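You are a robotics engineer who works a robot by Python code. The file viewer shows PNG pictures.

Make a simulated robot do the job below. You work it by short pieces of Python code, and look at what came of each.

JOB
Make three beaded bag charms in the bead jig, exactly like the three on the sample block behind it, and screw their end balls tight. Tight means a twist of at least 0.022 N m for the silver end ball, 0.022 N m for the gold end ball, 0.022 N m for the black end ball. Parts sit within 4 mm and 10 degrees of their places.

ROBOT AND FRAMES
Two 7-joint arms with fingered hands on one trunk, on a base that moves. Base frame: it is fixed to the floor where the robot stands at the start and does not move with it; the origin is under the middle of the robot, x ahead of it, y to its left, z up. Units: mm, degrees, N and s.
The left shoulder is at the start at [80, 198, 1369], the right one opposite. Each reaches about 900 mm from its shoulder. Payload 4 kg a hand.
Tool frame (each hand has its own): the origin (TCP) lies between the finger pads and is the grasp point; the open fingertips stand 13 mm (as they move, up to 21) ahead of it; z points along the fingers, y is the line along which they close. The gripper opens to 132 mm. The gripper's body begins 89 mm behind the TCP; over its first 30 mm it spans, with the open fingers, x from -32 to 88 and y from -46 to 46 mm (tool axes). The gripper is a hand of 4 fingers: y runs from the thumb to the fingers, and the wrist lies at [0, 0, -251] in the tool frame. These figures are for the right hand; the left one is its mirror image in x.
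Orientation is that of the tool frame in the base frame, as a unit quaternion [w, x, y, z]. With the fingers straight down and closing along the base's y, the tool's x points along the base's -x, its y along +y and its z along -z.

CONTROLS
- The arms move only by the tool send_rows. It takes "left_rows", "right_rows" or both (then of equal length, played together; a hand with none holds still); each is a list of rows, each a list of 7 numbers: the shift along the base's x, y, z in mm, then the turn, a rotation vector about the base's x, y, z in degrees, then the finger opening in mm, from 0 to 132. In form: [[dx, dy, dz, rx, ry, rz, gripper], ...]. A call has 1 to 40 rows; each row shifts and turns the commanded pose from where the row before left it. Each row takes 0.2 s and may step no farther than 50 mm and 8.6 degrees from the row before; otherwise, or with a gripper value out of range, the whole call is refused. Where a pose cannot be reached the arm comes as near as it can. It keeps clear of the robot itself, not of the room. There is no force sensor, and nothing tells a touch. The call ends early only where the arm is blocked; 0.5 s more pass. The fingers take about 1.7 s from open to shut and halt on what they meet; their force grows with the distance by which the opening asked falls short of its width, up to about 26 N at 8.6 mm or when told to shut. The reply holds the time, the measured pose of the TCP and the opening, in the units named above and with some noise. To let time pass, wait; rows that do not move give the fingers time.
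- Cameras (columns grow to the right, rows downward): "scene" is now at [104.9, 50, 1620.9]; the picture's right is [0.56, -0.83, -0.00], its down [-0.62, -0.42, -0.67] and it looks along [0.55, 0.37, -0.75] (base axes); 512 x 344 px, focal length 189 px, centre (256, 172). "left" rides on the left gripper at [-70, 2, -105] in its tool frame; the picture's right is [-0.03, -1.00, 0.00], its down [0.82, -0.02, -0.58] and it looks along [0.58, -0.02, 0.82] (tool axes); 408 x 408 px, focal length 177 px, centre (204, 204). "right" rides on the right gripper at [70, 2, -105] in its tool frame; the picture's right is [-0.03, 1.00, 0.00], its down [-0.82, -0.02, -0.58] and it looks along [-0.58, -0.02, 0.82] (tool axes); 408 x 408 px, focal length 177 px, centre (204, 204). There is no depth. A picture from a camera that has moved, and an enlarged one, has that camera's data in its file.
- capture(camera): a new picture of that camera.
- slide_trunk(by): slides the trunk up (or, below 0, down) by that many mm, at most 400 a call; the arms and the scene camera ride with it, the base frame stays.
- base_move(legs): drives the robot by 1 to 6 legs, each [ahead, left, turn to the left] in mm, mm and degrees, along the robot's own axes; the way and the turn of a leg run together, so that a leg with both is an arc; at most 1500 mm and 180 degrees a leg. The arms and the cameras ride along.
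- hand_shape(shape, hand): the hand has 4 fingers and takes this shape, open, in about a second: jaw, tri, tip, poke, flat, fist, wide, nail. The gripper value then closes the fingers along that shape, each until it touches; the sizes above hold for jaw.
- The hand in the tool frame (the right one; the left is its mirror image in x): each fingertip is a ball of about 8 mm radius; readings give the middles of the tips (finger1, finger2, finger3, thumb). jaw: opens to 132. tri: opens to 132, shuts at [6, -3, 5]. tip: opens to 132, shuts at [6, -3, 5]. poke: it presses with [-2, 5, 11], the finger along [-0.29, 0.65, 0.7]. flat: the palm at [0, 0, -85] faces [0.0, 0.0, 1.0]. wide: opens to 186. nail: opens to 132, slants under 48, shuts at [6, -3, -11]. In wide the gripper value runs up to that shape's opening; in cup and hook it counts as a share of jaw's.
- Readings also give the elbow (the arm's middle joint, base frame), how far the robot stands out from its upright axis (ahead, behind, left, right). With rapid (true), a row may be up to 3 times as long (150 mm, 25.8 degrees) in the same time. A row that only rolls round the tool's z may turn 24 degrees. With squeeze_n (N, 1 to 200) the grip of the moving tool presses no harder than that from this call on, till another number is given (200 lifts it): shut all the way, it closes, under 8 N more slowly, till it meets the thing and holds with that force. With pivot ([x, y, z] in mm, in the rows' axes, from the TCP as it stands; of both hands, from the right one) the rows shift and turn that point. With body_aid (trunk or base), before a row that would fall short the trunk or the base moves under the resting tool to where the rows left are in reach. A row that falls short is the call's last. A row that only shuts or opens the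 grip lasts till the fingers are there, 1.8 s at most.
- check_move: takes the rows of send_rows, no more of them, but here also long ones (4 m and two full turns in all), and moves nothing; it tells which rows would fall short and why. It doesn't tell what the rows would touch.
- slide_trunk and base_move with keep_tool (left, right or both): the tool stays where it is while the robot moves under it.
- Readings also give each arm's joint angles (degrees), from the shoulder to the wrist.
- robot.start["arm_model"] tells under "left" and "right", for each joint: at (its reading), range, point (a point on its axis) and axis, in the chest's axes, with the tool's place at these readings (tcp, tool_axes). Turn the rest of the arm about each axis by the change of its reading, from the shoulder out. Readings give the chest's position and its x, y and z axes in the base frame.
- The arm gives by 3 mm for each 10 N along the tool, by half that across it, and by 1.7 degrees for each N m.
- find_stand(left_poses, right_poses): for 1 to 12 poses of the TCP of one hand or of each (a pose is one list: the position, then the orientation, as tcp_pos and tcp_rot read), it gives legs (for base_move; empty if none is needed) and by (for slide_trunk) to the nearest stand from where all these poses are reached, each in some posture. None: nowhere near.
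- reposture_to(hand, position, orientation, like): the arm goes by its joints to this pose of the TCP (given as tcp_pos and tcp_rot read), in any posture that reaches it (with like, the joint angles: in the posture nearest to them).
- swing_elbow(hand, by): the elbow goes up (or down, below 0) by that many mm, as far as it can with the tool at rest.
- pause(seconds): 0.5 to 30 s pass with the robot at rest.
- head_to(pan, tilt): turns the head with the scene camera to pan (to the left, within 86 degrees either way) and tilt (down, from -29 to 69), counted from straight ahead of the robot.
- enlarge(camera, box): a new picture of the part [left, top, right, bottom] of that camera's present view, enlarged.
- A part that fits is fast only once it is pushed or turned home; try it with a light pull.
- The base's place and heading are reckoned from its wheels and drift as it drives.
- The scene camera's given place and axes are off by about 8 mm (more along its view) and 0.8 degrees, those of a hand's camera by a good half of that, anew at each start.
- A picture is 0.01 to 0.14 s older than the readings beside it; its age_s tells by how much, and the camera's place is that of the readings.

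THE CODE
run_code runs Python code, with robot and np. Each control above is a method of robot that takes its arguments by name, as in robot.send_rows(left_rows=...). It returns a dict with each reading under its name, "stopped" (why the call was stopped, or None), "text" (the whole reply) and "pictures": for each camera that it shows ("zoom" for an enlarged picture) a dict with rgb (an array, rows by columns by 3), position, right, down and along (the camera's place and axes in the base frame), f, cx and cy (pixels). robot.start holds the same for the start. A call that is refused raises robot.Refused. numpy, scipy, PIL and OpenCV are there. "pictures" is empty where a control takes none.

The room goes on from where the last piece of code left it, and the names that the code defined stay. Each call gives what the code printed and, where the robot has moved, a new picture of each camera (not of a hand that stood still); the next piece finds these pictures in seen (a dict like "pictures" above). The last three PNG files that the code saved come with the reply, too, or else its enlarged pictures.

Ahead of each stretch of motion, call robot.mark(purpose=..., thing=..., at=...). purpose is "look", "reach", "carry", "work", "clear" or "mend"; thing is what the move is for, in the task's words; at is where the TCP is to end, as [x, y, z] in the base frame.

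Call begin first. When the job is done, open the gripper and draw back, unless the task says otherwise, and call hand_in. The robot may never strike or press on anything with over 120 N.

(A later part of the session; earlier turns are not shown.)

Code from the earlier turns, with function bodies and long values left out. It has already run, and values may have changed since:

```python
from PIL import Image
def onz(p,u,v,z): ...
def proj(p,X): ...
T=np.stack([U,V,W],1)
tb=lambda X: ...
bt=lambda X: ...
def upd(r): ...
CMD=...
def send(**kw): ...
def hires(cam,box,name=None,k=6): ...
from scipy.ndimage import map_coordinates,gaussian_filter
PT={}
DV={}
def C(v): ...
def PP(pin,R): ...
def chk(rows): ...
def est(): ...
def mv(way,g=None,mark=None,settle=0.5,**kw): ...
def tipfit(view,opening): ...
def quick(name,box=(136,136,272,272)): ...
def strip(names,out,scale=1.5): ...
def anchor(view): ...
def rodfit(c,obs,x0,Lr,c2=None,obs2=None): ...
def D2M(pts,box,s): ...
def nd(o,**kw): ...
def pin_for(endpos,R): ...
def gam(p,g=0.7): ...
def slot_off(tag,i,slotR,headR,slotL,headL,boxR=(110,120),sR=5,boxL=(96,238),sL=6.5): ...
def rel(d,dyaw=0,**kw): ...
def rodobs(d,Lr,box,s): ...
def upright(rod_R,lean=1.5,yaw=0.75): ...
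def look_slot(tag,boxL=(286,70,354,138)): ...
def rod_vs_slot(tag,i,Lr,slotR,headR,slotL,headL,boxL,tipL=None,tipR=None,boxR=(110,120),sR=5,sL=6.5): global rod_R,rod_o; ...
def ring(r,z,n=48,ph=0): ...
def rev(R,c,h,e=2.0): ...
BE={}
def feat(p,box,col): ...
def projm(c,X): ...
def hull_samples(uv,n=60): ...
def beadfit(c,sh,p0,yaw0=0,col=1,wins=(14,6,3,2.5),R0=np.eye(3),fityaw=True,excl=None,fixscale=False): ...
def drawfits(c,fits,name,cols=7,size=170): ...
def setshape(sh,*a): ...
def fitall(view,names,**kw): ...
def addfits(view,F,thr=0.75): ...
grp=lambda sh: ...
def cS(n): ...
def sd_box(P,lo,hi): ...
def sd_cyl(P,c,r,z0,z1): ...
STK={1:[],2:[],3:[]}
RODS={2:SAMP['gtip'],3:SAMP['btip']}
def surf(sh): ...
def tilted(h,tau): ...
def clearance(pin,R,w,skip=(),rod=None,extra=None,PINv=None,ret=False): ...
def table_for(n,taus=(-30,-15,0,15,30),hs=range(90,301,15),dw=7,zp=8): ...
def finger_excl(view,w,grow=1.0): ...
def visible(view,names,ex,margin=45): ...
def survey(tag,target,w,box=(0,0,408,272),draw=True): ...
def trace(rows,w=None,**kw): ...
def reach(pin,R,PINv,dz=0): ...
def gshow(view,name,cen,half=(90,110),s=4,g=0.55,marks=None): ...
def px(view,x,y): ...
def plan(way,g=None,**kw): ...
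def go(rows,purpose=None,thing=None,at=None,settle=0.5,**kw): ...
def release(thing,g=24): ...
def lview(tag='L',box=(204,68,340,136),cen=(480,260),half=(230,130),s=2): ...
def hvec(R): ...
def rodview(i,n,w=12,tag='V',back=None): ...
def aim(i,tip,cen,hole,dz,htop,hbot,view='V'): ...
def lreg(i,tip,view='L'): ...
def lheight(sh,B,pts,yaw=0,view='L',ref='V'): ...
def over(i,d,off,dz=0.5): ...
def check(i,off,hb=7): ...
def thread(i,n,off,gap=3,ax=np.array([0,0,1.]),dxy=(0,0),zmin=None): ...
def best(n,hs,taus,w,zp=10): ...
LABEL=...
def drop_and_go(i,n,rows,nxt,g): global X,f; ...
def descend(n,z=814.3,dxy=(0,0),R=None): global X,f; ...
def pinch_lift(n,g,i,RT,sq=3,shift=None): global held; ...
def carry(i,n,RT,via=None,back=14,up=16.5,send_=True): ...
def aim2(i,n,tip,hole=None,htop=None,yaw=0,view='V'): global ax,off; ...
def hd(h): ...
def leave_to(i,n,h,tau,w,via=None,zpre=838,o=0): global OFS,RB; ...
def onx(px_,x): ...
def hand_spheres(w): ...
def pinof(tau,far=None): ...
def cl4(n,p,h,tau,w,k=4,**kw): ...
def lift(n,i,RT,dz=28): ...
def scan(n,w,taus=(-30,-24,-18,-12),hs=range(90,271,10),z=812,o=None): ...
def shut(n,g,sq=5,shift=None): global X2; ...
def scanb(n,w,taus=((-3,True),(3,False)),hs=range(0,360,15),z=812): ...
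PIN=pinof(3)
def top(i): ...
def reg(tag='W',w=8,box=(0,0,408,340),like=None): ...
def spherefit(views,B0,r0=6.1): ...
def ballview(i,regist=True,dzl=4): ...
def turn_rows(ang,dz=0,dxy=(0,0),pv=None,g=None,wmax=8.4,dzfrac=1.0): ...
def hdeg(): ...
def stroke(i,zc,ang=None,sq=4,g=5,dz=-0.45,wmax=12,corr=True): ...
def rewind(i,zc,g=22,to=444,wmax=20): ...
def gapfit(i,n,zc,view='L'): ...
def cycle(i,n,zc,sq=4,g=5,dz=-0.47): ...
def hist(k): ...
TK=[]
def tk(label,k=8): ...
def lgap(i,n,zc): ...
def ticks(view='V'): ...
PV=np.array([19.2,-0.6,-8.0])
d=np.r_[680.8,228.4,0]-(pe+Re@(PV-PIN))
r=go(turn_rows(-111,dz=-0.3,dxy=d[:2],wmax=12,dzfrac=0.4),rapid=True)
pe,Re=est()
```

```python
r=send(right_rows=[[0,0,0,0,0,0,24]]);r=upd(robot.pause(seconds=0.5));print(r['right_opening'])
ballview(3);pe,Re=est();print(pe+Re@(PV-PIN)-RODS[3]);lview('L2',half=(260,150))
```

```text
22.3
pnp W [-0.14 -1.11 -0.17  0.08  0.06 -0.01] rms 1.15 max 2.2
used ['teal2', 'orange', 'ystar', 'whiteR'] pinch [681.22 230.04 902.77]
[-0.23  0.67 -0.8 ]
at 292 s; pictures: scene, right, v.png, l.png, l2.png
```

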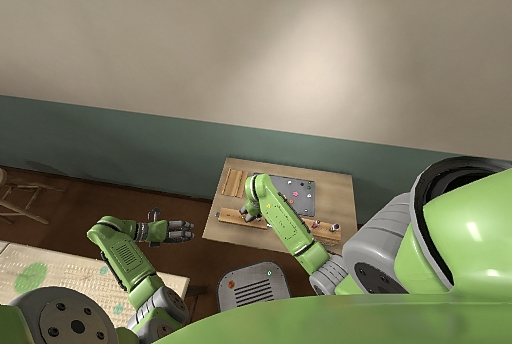

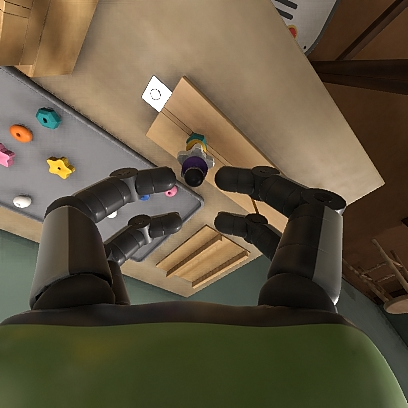

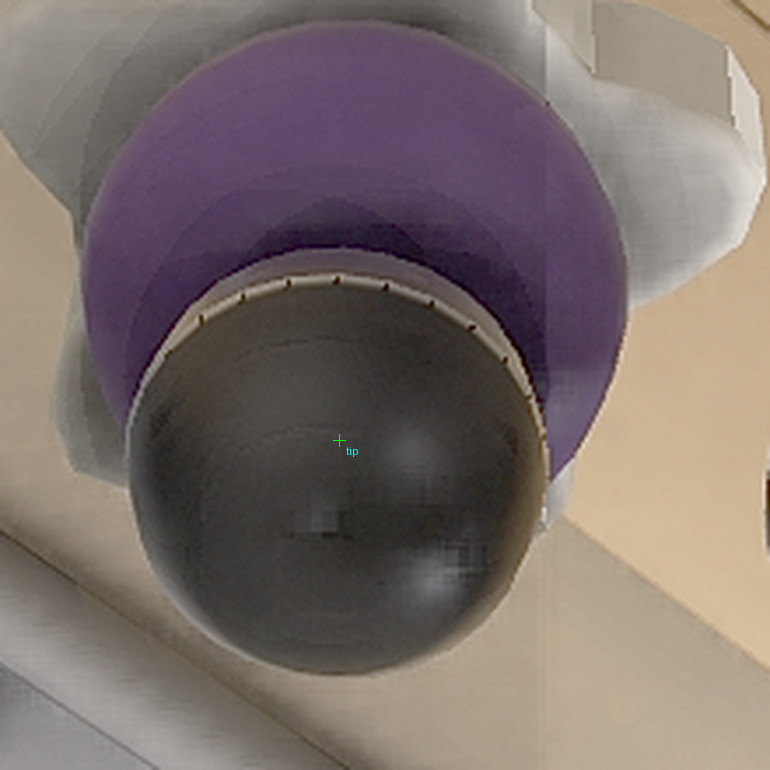

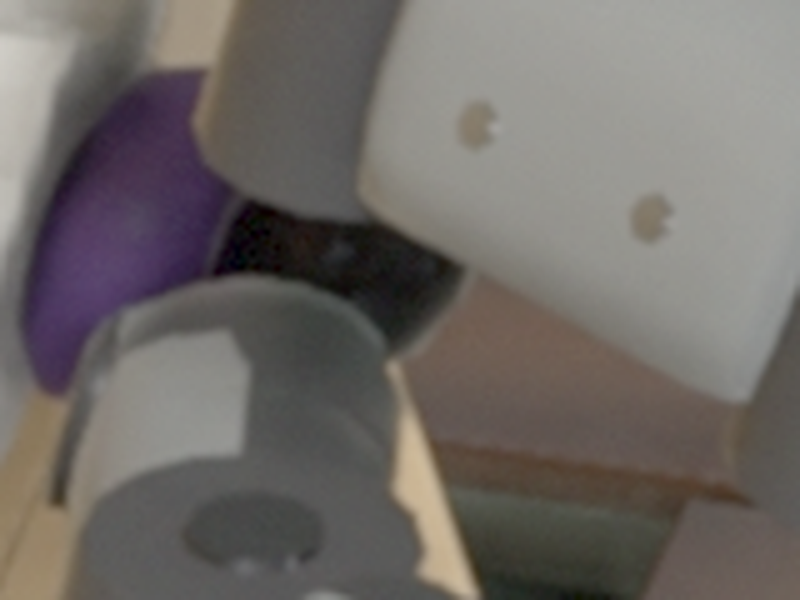

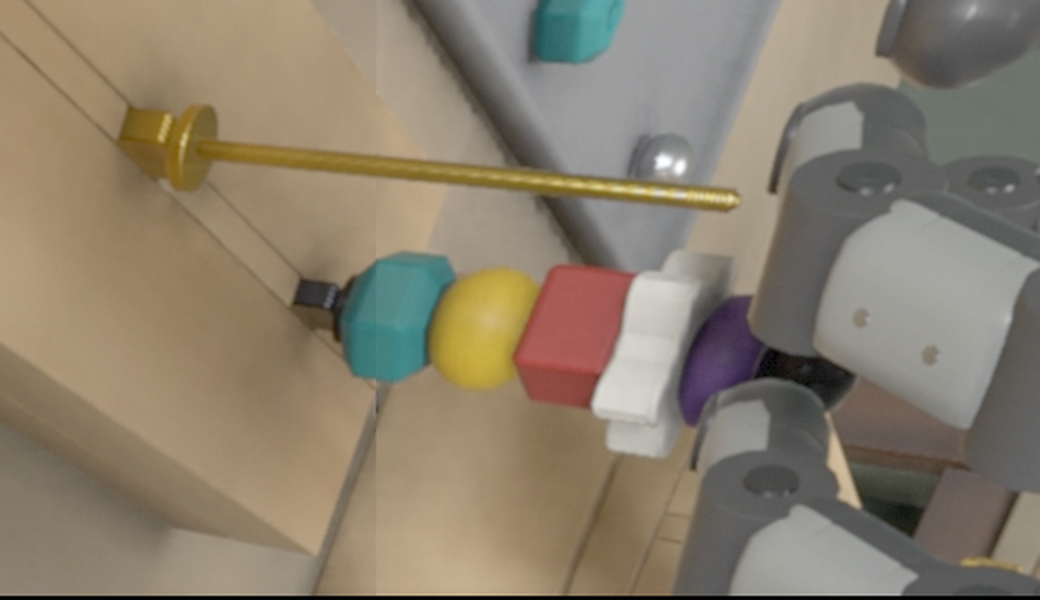

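```python
def ballpos(zc,view='V',w=22):
    c=C(view);pe,Re=est();best=None
    for dx,dy in((0,0),(1.5,0),(-1.5,0),(0,1.5),(0,-1.5)):
        p0=pe+Re@np.array([dx,dy,0.]);p0[2]=zc
        f=beadfit(c,'ball',p0,0,1,wins=(9,5,3,2),excl=finger_excl(view,w,1.02))
        if f and (best is None or f['inl']>best['inl']): best=f
    B=tb(onz(c,*proj(c,bt(best['p'])),zc));print('ball',B,'in hand',Re.T@(B-pe),'inl %.2f scale %.3f'%(best['inl'],best['scale']));return B
B=ballpos(900.9);pe,Re=est();d=B+[0,0,2.6]-pe;print(d)
TK.clear();tk('open %.0f'%hdeg())
r=send(right_rows=[[*map(float,T@d),0,0,0,22],[0,0,0,0,0,0,22],[0,0,0,0,0,0,4]],squeeze_n=9);r=upd(robot.pause(seconds=0.5));print(r['right_opening'],r['right_fingertips'])
PV=np.array([18.1,-0.4,-8.4]);tk('grip %.0f'%hdeg())
for k in range(3):
    r=go(turn_rows(-5,wmax=8)[:],settle=0.5);tk('%.0f'%hdeg())
gshow('V','v',proj(C('V'),bt(est()[0]+[0,0,-8])),half=(110,110),s=3.5,g=0.5)
```

```text
ball [681.48 228.54 900.9 ] in hand [ 0.92 -1.29  1.82] inl 0.80 scale 1.038
[ 0.26 -1.51  0.73]
ball in hand [ 0.52 -1.34  2.62] inl 0.55 scale 1.044
6.1 [[18.0, 10.6, -10.3], [-18.5, 7.6, -13.0], [-17.7, -5.6, -13.5], [18.0, -13.3, -11.2]]
ball in hand [-0.32 -0.97  2.35] inl 0.52 scale 1.040
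t 296.4 rows 2 read [682.5  227.99 903.65] est [681.5  228.56 903.5 ] open 6.0 q [-20.7, -36.0, 48.1, 85.5, 140.8, 116.2, 59.9]
ball in hand [-0.35 -1.03  2.34] inl 0.50 scale 1.030
t 297.7 rows 2 read [680.31 227.91 903.58] est [681.53 228.59 903.5 ] open 6.1 q [-20.5, -35.8, 47.3, 86.3, 140.9, 116.0, 64.8]
ball in hand [-0.42 -1.07  2.3 ] inl 0.47 scale 1.035
t 298.8 rows 2 read [681.62 227.33 904.  ] est [681.56 228.61 903.5 ] open 6.0 q [-20.4, -35.6, 46.9, 86.6, 140.2, 116.6, 69.3]
ball in hand [-0.25 -1.1   2.38] inl 0.47 scale 1.035
at 299 s; pictures: scene, right, tk.png, v.png
```

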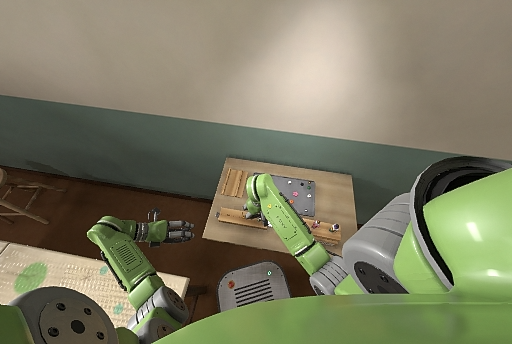

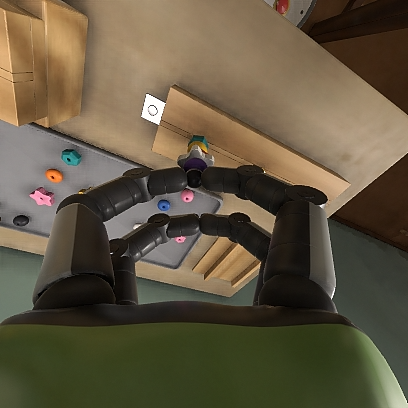

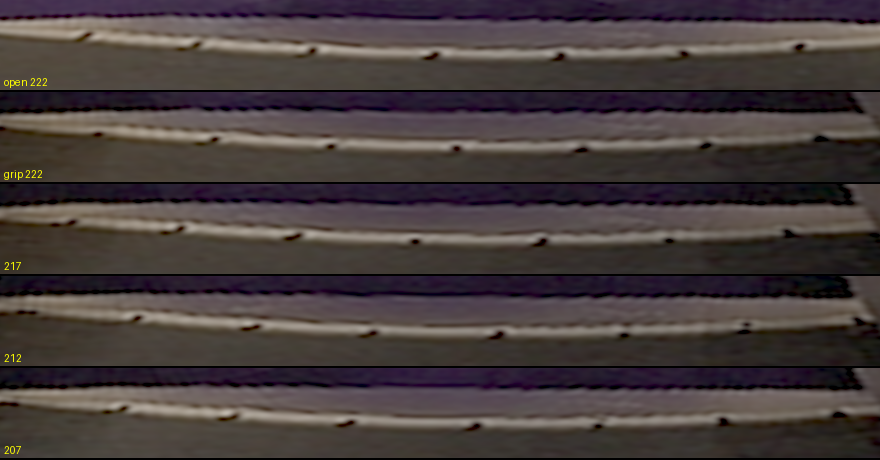

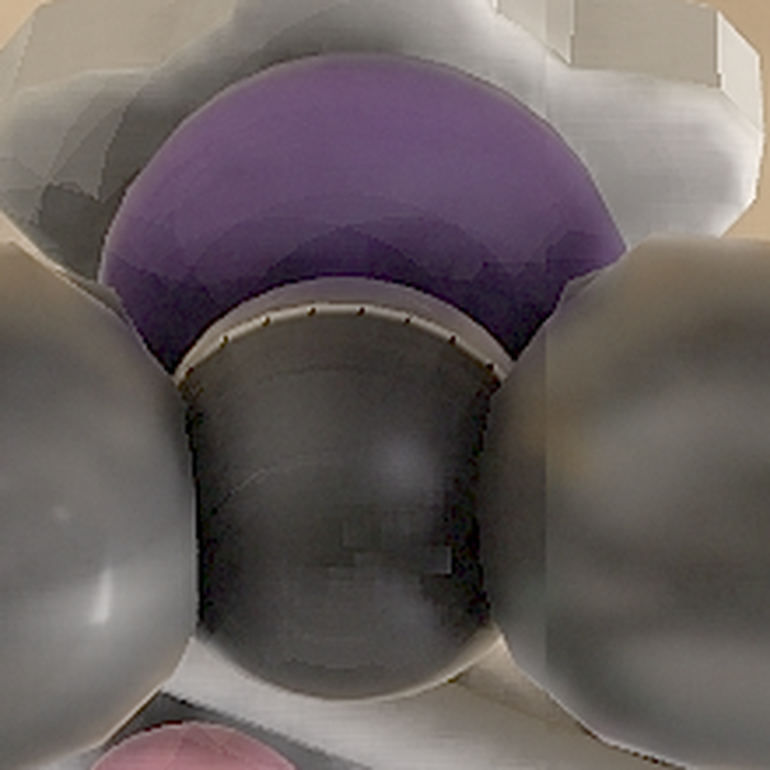

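```python
r=send(right_rows=[[0,0,0,0,0,0,0]],squeeze_n=16);r=upd(robot.pause(seconds=0.5));print(r['right_opening'],r['right_fingertips']);tk('16N %.0f'%hdeg())
gshow('V','v',proj(C('V'),bt(est()[0]+[0,0,-8])),half=(110,110),s=3.5,g=0.5)
```

```text
3.7 [[17.4, 10.3, -11.0], [-17.2, 7.1, -14.1], [-18.1, -4.3, -14.1], [18.2, -11.2, -10.9]]
ball in hand [-0.37 -0.43  2.36] inl 0.47 scale 1.030
at 300 s; pictures: scene, tk.png, v.png
```

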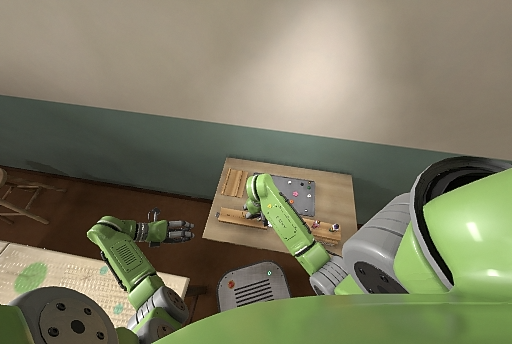

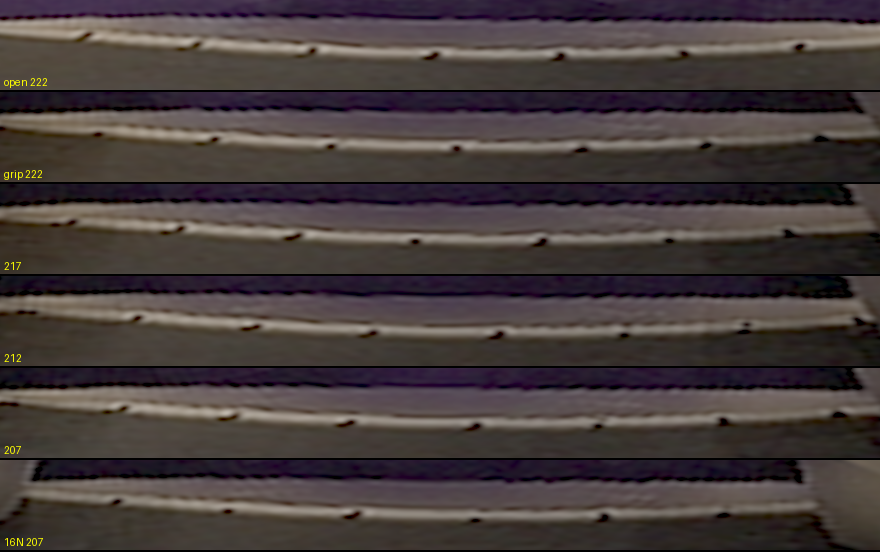

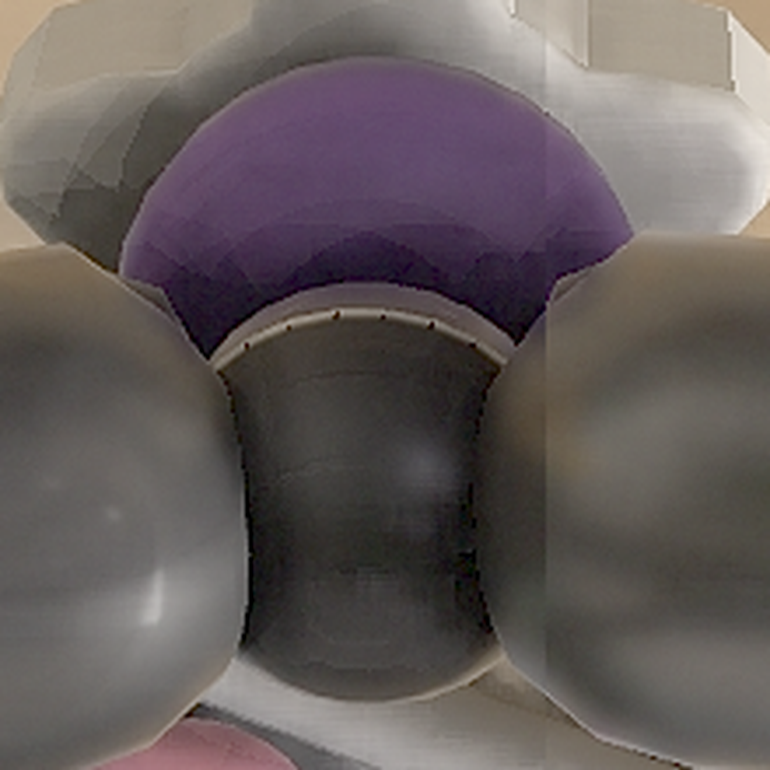

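```python
TK[:]=TK[-1:]
for k in range(3):
    r=go(turn_rows(-6,wmax=8)[:],settle=0.5);tk('%.0f q7 %.1f'%(hdeg(),r['right_joint angles'][6]))
gshow('V','v',proj(C('V'),bt(est()[0]+[0,0,-8])),half=(110,110),s=3.5,g=0.5)
```

```text
t 301.3 rows 2 read [681.81 227.5  903.92] est [681.59 228.63 903.5 ] open 3.7 q [-20.4, -35.2, 46.2, 87.2, 139.7, 117.0, 75.4]
ball in hand [-0.27 -0.48  2.41] inl 0.47 scale 1.033
t 302.5 rows 2 read [681.68 228.04 904.13] est [681.63 228.65 903.5 ] open 3.7 q [-20.3, -35.0, 45.5, 87.8, 139.2, 117.2, 80.9]
ball in hand [-0.04 -0.45  2.53] inl 0.48 scale 1.033
t 303.6 rows 2 read [681.99 227.35 904.83] est [681.67 228.66 903.5 ] open 3.8 q [-20.1, -34.6, 45.0, 88.1, 138.6, 118.0, 86.1]
ball in hand [-0.   -0.4   2.55] inl 0.52 scale 1.034
at 304 s; pictures: scene, right, tk.png, v.png
```

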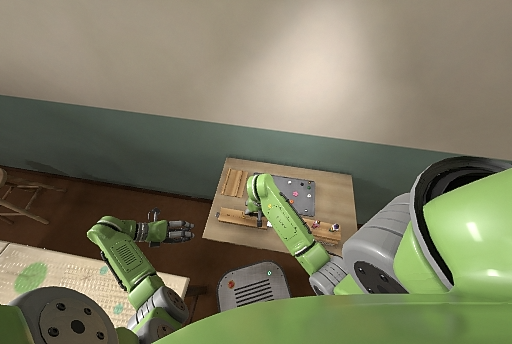

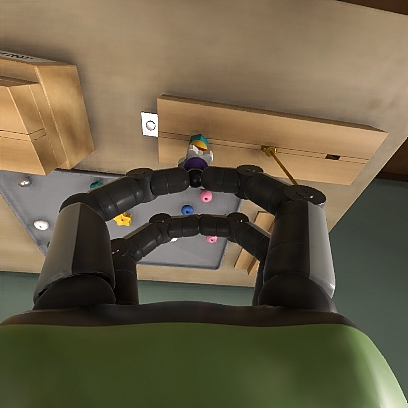

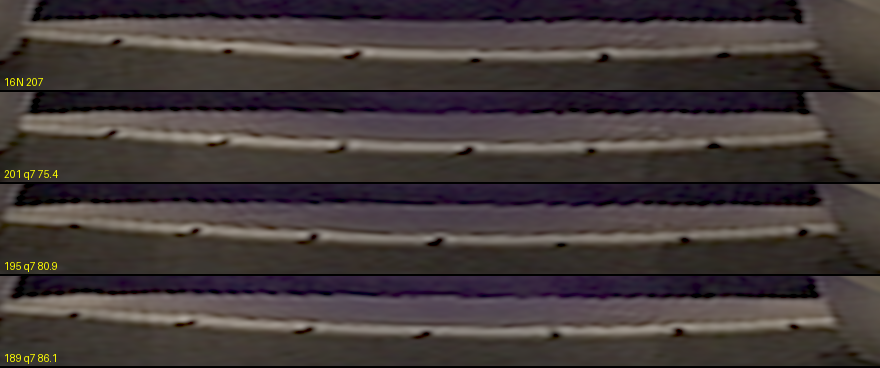

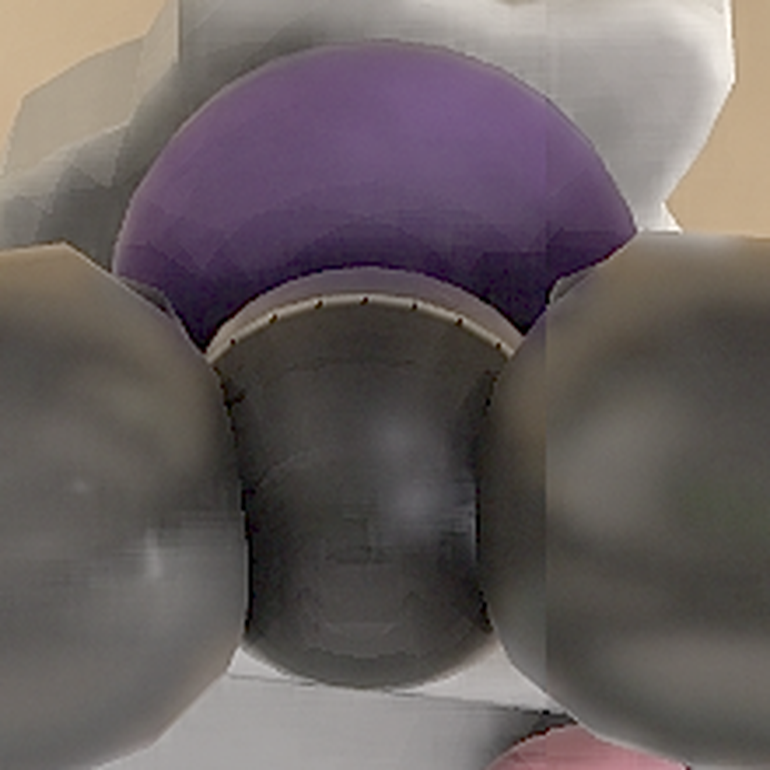

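```python
TK[:]=TK[-1:]
for k in range(4):
    r=go(turn_rows(-7,wmax=8)[:],settle=0.5);tk('%.0f q7 %.1f'%(hdeg(),r['right_joint angles'][6]))
gshow('V','v',proj(C('V'),bt(est()[0]+[0,0,-8])),half=(110,110),s=3.5,g=0.5);lview('L2',half=(260,150))
```

```text
t 304.9 rows 3 read [682.45 228.51 904.63] est [681.72 228.67 903.5 ] open 3.8 q [-20.1, -34.4, 44.1, 89.0, 138.0, 118.3, 92.9]
ball in hand [-0.1  -0.3   2.51] inl 0.52 scale 1.034
t 306.3 rows 3 read [680.74 227.46 905.36] est [681.77 228.68 903.5 ] open 3.7 q [-20.0, -33.9, 43.5, 89.4, 137.4, 119.4, 99.3]
ball in hand [1.31 0.57 2.52] inl 0.48 scale 0.840
t 307.8 rows 3 read [680.89 227.77 905.34] est [681.81 228.67 903.5 ] open 3.9 q [-19.9, -35.2, 45.6, 87.9, 137.3, 118.8, 106.6]
ball in hand [ 1.25 -0.2   2.44] inl 0.38 scale 0.921
t 309.4 rows 3 read [681.27 227.6  903.25] est [681.86 228.67 903.5 ] open 2.9 q [-19.8, -35.0, 44.7, 88.7, 136.9, 119.2, 113.1]
ball in hand [ 1.83 -0.78  2.69] inl 0.45 scale 0.895
at 310 s; pictures: scene, right, tk.png, v.png, l2.png
```

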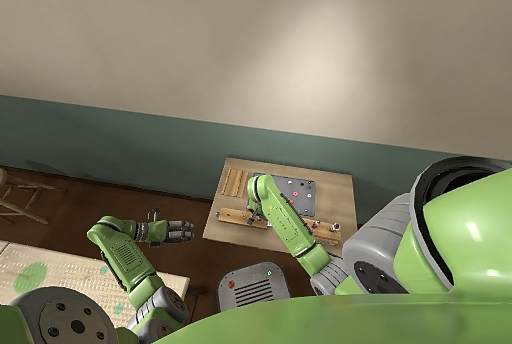

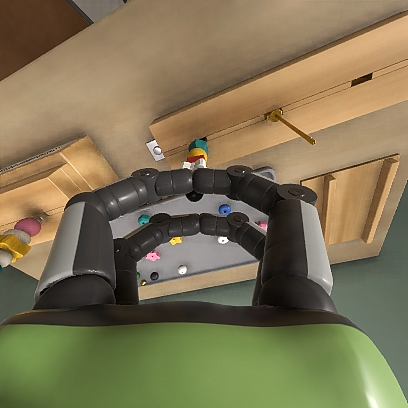

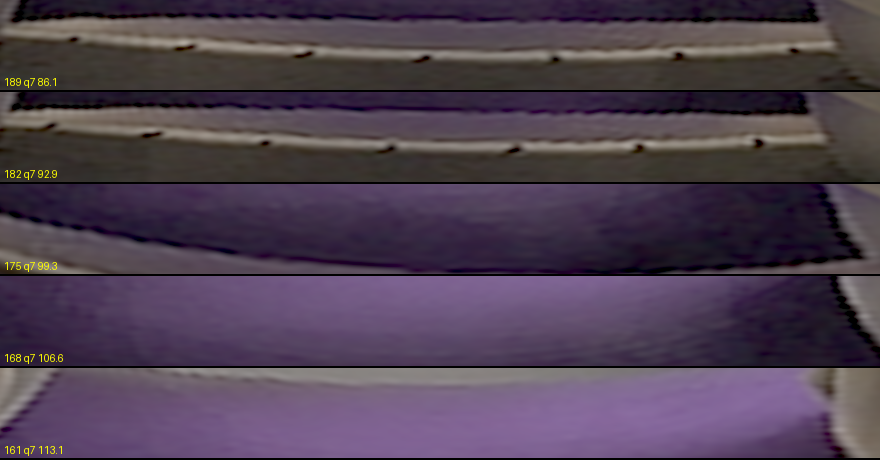

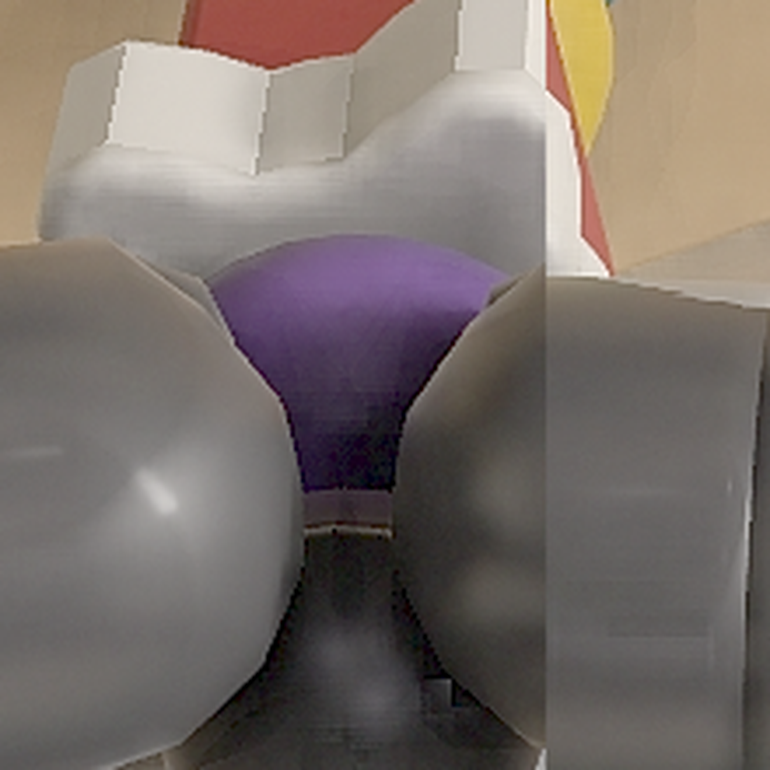

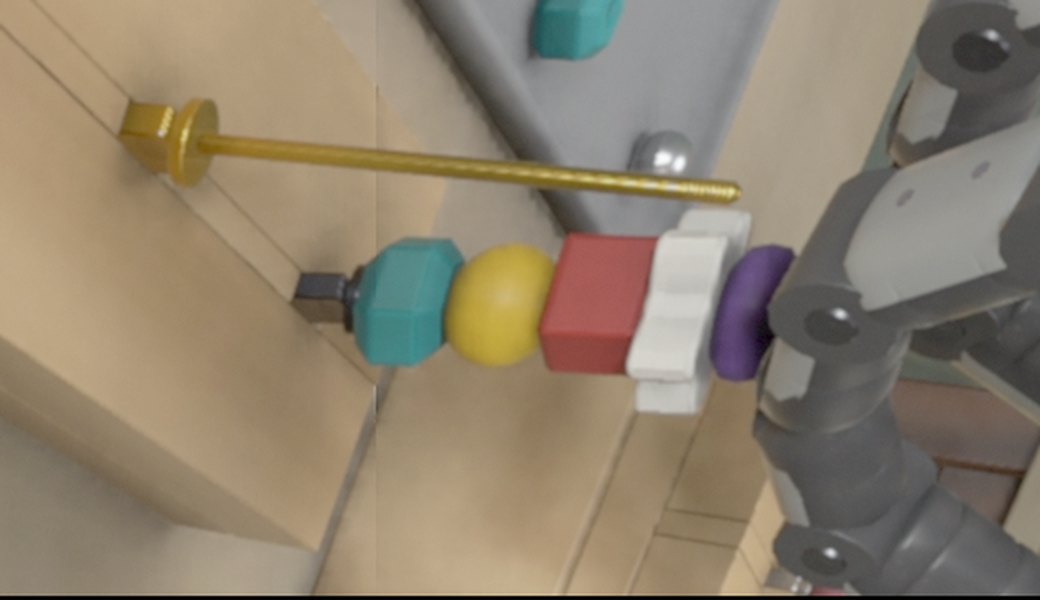

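```python
robot.mark(purpose='clear',thing='black end ball',at=[float(x) for x in CMD['right'][0]])
r=send(right_rows=[[0,0,0,0,0,0,24]],squeeze_n=4);r=upd(robot.pause(seconds=0.5));print(r['right_opening'])
ballview(3);B=ballpos(900.9);lview('L2',half=(260,150))
```

```text
23.6
pnp W [ 0.41 -0.22  0.85  0.07 -0.    0.06] rms 0.67 max 1.4
used ['gold', 'blackR', 'whiteR', 'blueD'] pinch [681.84 227.97 903.11]
ball [681.75 228.55 900.9 ] in hand [0.4  0.51 2.2 ] inl 0.83 scale 1.048
at 312 s; pictures: scene, right, v.png, l.png, l2.png
```

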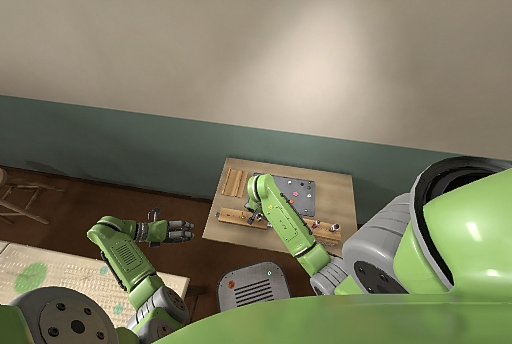

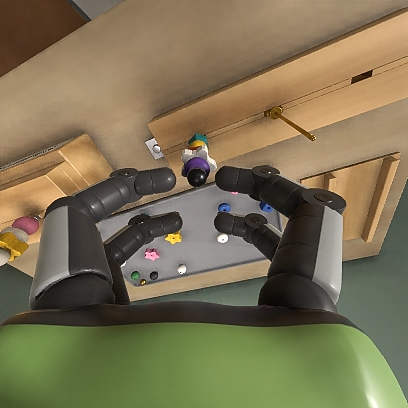

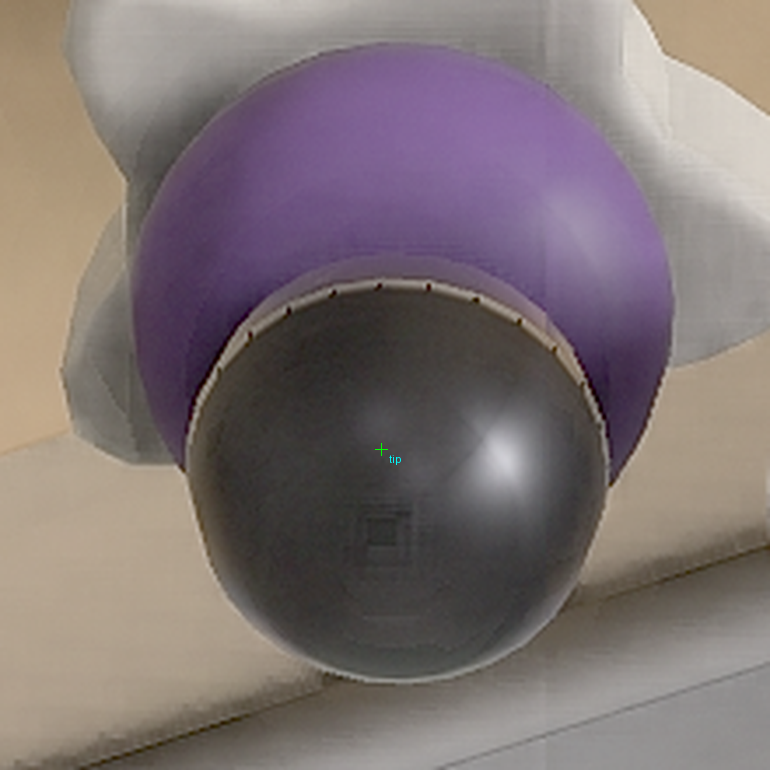

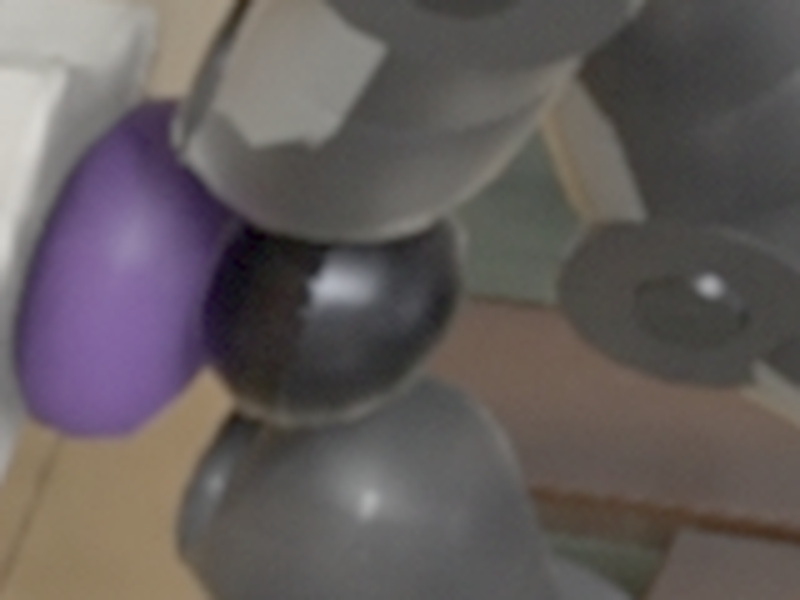

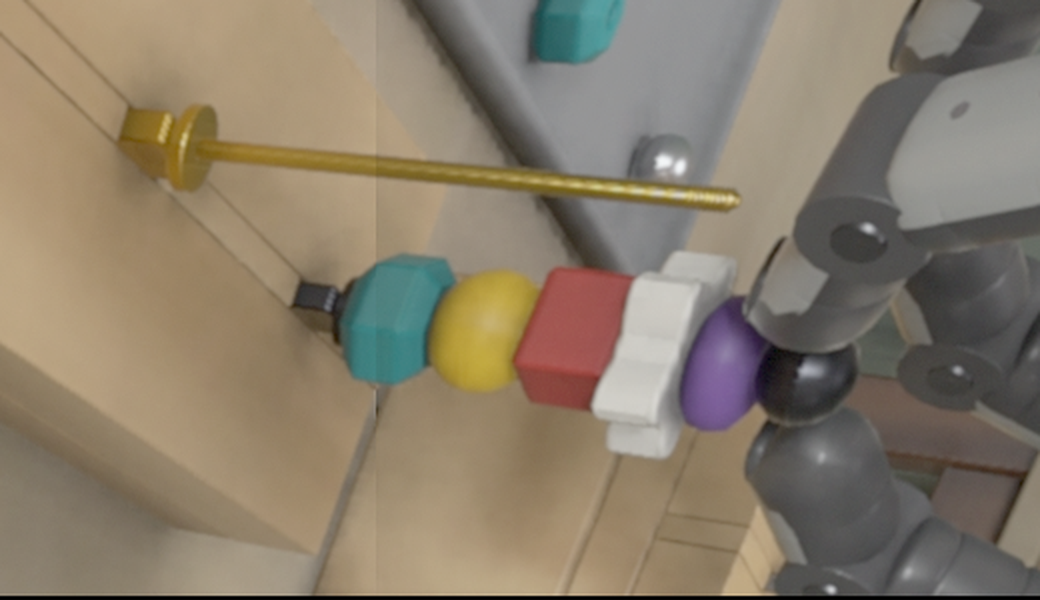

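```python
STK[3].append('black');RODS[3]=np.array([681.5,228.5,900.5])
PIN=pinof(-15);pe,Re=est();n='blueC'
for h in(130,135,140,145):
    for tau in(-12,-18,-24): print(h,tau,cl4(n,np.r_[BE[n]['p'][:2],817],h,tau,21))
RB=tilted(140,-18);pre=np.r_[BE[n]['p'][:2],840]
rows=plan([(pe+[2,0,22],Re),((775,262,900),tilted(146,-12)),(pre,RB)],22,blend=0.5);print(len(rows),trace(rows,rod=3),chk(rows))
```

```text
130 -12 [(1.0, 'rim'), (2.0, 'rack'), (3.3, 'blueC'), (7.1, 'pinkR')]
130 -18 [(1.0, 'rim'), (3.3, 'blueC'), (5.2, 'rack'), (7.1, 'pinkR')]
130 -24 [(1.0, 'rim'), (3.3, 'blueC'), (7.0, 'pinkR'), (8.6, 'rack')]
135 -12 [(0.8, 'rim'), (2.3, 'rack'), (3.5, 'blueC'), (8.0, 'pinkR')]
135 -18 [(0.8, 'rim'), (3.5, 'blueC'), (5.8, 'rack'), (8.1, 'pinkR')]
135 -24 [(0.8, 'rim'), (3.5, 'blueC'), (8.3, 'pinkR'), (9.1, 'rack')]
140 -12 [(0.6, 'rim'), (2.8, 'rack'), (3.5, 'blueC'), (9.3, 'pinkR')]
140 -18 [(0.6, 'rim'), (3.5, 'blueC'), (6.2, 'rack'), (9.7, 'pinkR')]
140 -24 [(0.6, 'rim'), (3.5, 'blueC'), (9.7, 'rack'), (10.0, 'pinkR')]
145 -12 [(0.6, 'rim'), (3.5, 'blueC'), (3.5, 'rack'), (11.2, 'pinkR')]
145 -18 [(0.6, 'rim'), (3.5, 'blueC'), (6.8, 'rack'), (11.7, 'pinkR')]
145 -24 [(0.6, 'rim'), (3.5, 'blueC'), (10.2, 'rack'), (12.2, 'pinkR')]
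7 [(23, 'rod2'), (26, 'rod2'), (28, 'rod2'), (32, 'rod2'), (34, 'rod2'), (38, 'rod2'), (45, 'rod2'), (46, 'rod2'), (48, 'rod2'), (51, 'rod2'), (47, 'rim'), (34, 'rim'), (29, 'rim'), (17, 'blueC')] True
at 312 s; pictures: scene
```

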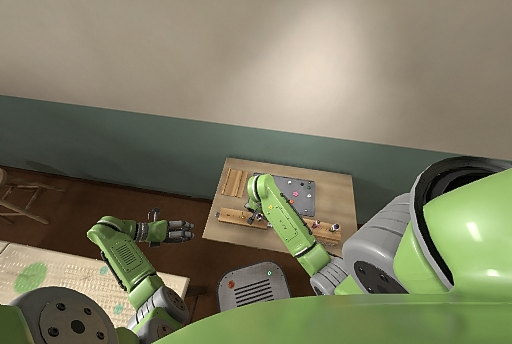

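```python
r=go(rows,'reach',LABEL['blueC'],PP(np.r_[pre[:2],817],RB)[0])
X,f=survey('V','blueC',22,box=(0,68,408,340));lview(half=(260,150))
c=C('V');gshow('V','v',proj(c,bt(X)),half=(250,170),s=1.8,marks={str(k):proj(c,bt([u_,v_,z_])) for k,(u_,v_,z_) in enumerate([(815,295.5,804),(815,298,808.4),(800,295.5,804),(800,298,808.4),(830,298,808.4)])})
```

```text
t 313.9 rows 7 read [801.3  284.13 839.99] est [801.97 283.06 840.  ] open 22.8 q [-6.3, 1.0, 26.8, 58.1, 160.6, 111.8, 124.7]
pnp V [ 0.33 -0.03 -0.48 -0.01  0.01 -0.04] rms 0.47 max 0.7
used ['white2', 'pinkH', 'blueC'] | pinch [801.97 284.56 840.78] | bead [802.05 283.   811.  ] map diff [ 0.08 -0.06  0.  ] yaw 50.3 scale 1.007 inl 0.77
at 314 s; pictures: scene, right, fits.png, l.png, v.png
```

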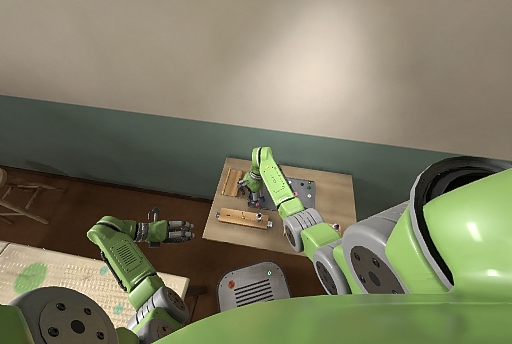

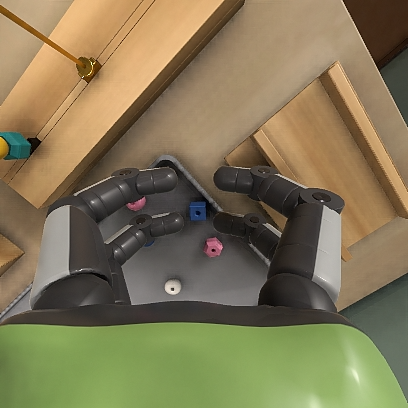

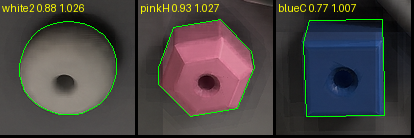

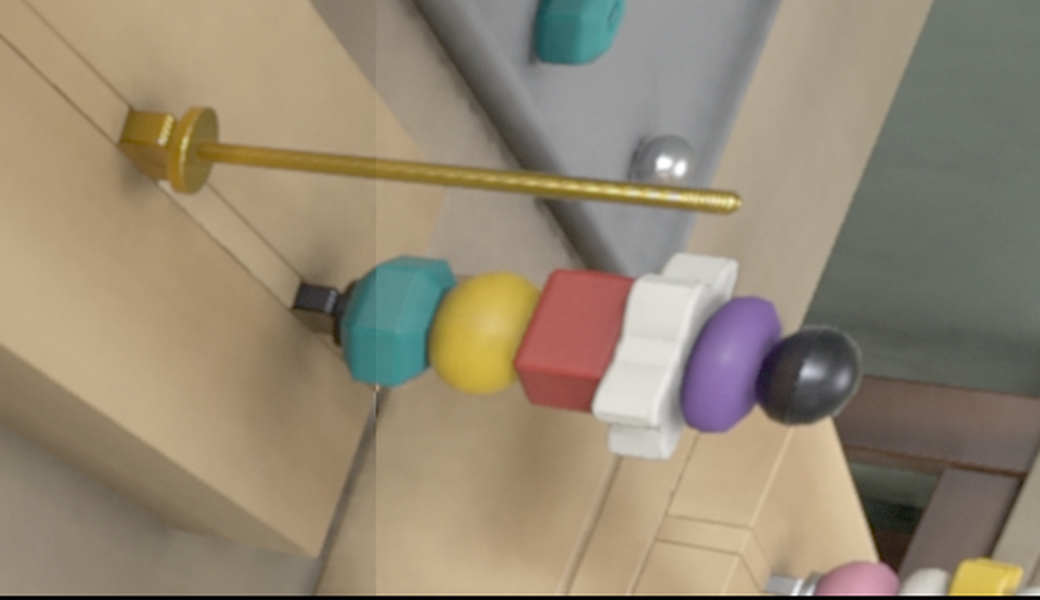

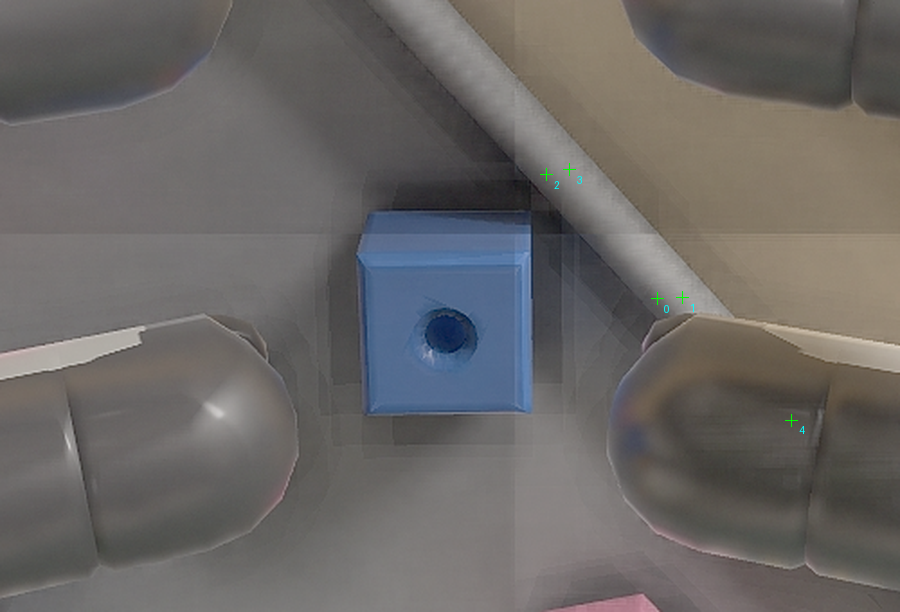

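```python
descend('blueC',z=815.8,dxy=(-1.0*hd(140)-0.8*hd(50))[:2])
```

```text
t 315.4 rows 3 read [803.26 281.39 818.37] est [802.31 281.74 815.8 ] open 22.1 q [-6.0, 3.1, 23.3, 55.7, 163.3, 106.1, 125.9]
pnp V [ 0.28 -0.54 -0.45  0.    0.01 -0.  ] rms 0.21 max 0.3
used ['pinkH', 'blueC'] | pinch [802.72 281.98 819.65] | bead [802.03 282.89 811.  ] map diff [ 0.05 -0.17  0.  ] yaw 50.5 scale 0.978 inl 0.85
bead - pinch [-0.69  0.91 -8.65]
at 318 s; pictures: scene, right, v.png
```

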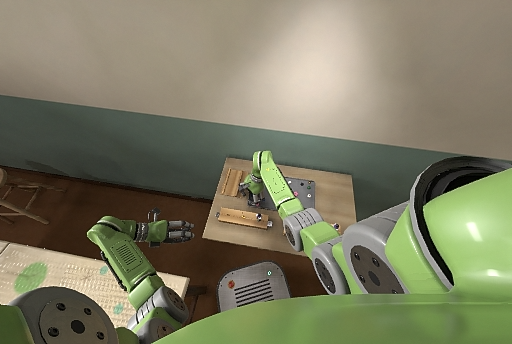

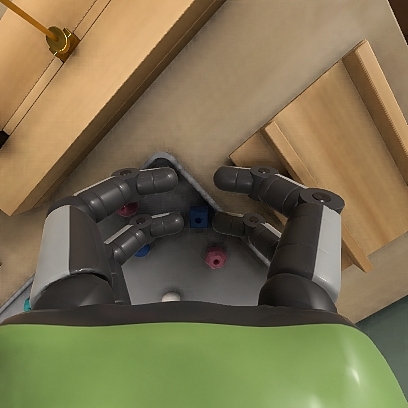

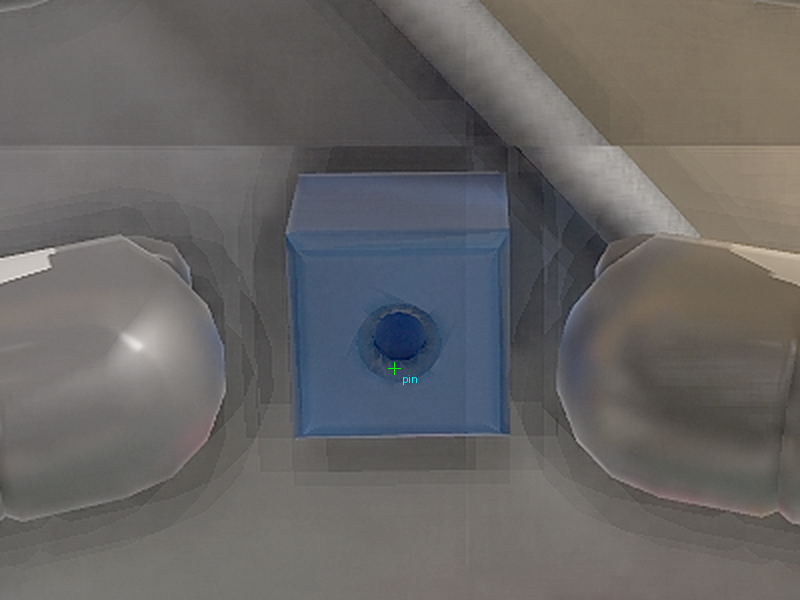

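```python
pe,Re=est()
for s_,z,w in((0,818,22),(3,817,19),(5,815.5,16),(7,814,15),(7,813,15),(8,813,12)):
    p=np.r_[pe[:2],z]+s_*hd(230);print(s_,z,w,cl4('blueC',p,140,-18,w,skip=('blueC',)))
```

```text
0 818 22 [(1.7, 'rim'), (7.4, 'rack'), (10.4, 'pinkR'), (15.8, 'blueD')]
3 817 19 [(1.6, 'rim'), (8.6, 'rack'), (9.0, 'pinkR'), (14.6, 'blueD')]
5 815.5 16 [(1.8, 'rim'), (7.8, 'pinkR'), (8.8, 'rack'), (13.5, 'blueD')]
7 814 15 [(1.6, 'rim'), (6.1, 'pinkR'), (8.6, 'rack'), (12.1, 'blueD')]
7 813 15 [(0.7, 'rim'), (5.6, 'pinkR'), (7.8, 'rack'), (11.5, 'blueD')]
8 813 12 [(1.9, 'rim'), (5.9, 'pinkR'), (8.9, 'rack'), (11.6, 'blueD')]
at 318 s; pictures: none, as the robot has not moved
```

```python
CMD['right'][0][2]-=3.0
e=T@hd(230)
rows=[[*map(float,e*2.0),0,0,0,22],[*map(float,e*3.0),0,0,0,18.8],[*map(float,e*3.0+[0,0,-1.5]),0,0,0,15.5]]
r=go(rows,squeeze_n=4);print(r['right_fingertips'])
BE['blueC']['p'][:2]+=7*hd(230)[:2]
old=PT['c_blueC'].copy();BE['blueC']['on']=False;reg('W',15);BE['blueC']['on']=True
c=C('W');pe,Re=est();f=beadfit(c,'cube',BE['blueC']['p'],50,1,wins=(18,8,4,2),excl=finger_excl('W',15));X=tb(onz(c,*proj(c,bt(f['p'])),811));print(X,f['yaw'],f['inl'],f['scale'],X-pe)
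gshow('W','v',proj(c,bt(X)),half=(200,150),s=2,marks={'pin':proj(c,bt(pe))})
```

```text
t 319.5 rows 3 read [797.58 272.65 815.36] est [797.58 275.85 815.15] open 14.4 q [-5.4, 1.3, 23.7, 56.9, 163.0, 106.6, 125.3]
[[17.6, 15.1, -10.8], [-17.8, 14.0, -10.9], [-18.6, -16.7, -10.1], [17.8, -15.7, -11.0]]
pnp W [-1.51 -0.77  0.39  0.01 -0.02  0.  ] rms 0.13 max 0.1
used ['pinkH'] pinch [795.99 271.68 814.91]
[798.28 277.99 811.  ] 47.71466061479398 0.5833333333333334 0.976622763852368 [ 2.29  6.32 -3.91]
at 322 s; pictures: scene, right, v.png
```

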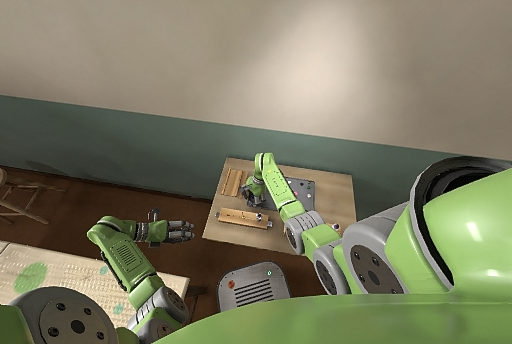

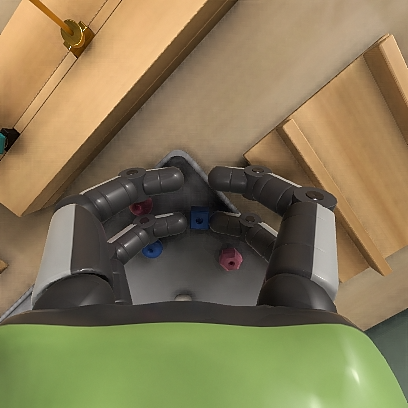

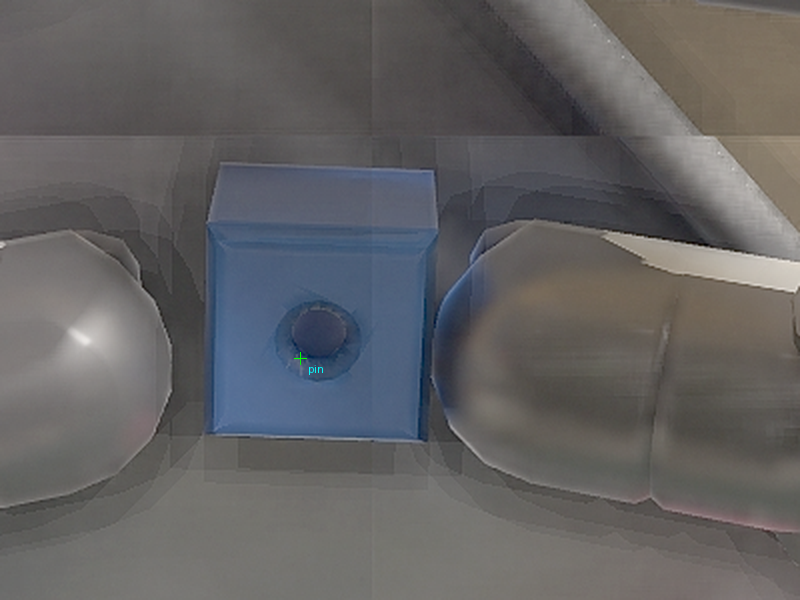

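```python
X=tb(onz(C('W'),*px('W',320,300),811));print(X,X-est()[0]);BE['blueC']['p'][:2]=X[:2]
shut('blueC',7,sq=4);Image.open('g.png').save('g0.png')
RT=tilted(140-47.7+43.7,-18)
lift('blueC',2,RT)
```

```text
[794.9 274.1 811. ] [-1.08  2.42 -3.91]
328.2 11.5 [[18.7, 10.5, -12.9], [-18.0, 12.9, -12.1], [-17.8, -13.9, -10.4], [18.9, -12.0, -11.8]]
328.8 11.5 [[18.7, 10.5, -12.9], [-18.0, 12.9, -12.1], [-17.8, -13.9, -10.4], [18.9, -12.0, -11.8]]
t 330.4 rows 4 read [796.76 273.24 841.43] est [795.99 271.68 842.91] open 11.4 q [-5.4, -1.3, 27.6, 60.2, 159.9, 113.0, 123.3]
[[18.7, 10.5, -12.9], [-18.0, 12.9, -12.1], [-17.8, -13.9, -10.4], [18.9, -12.0, -11.8]]
at 330 s; pictures: scene, right, g0.png, g.png
```

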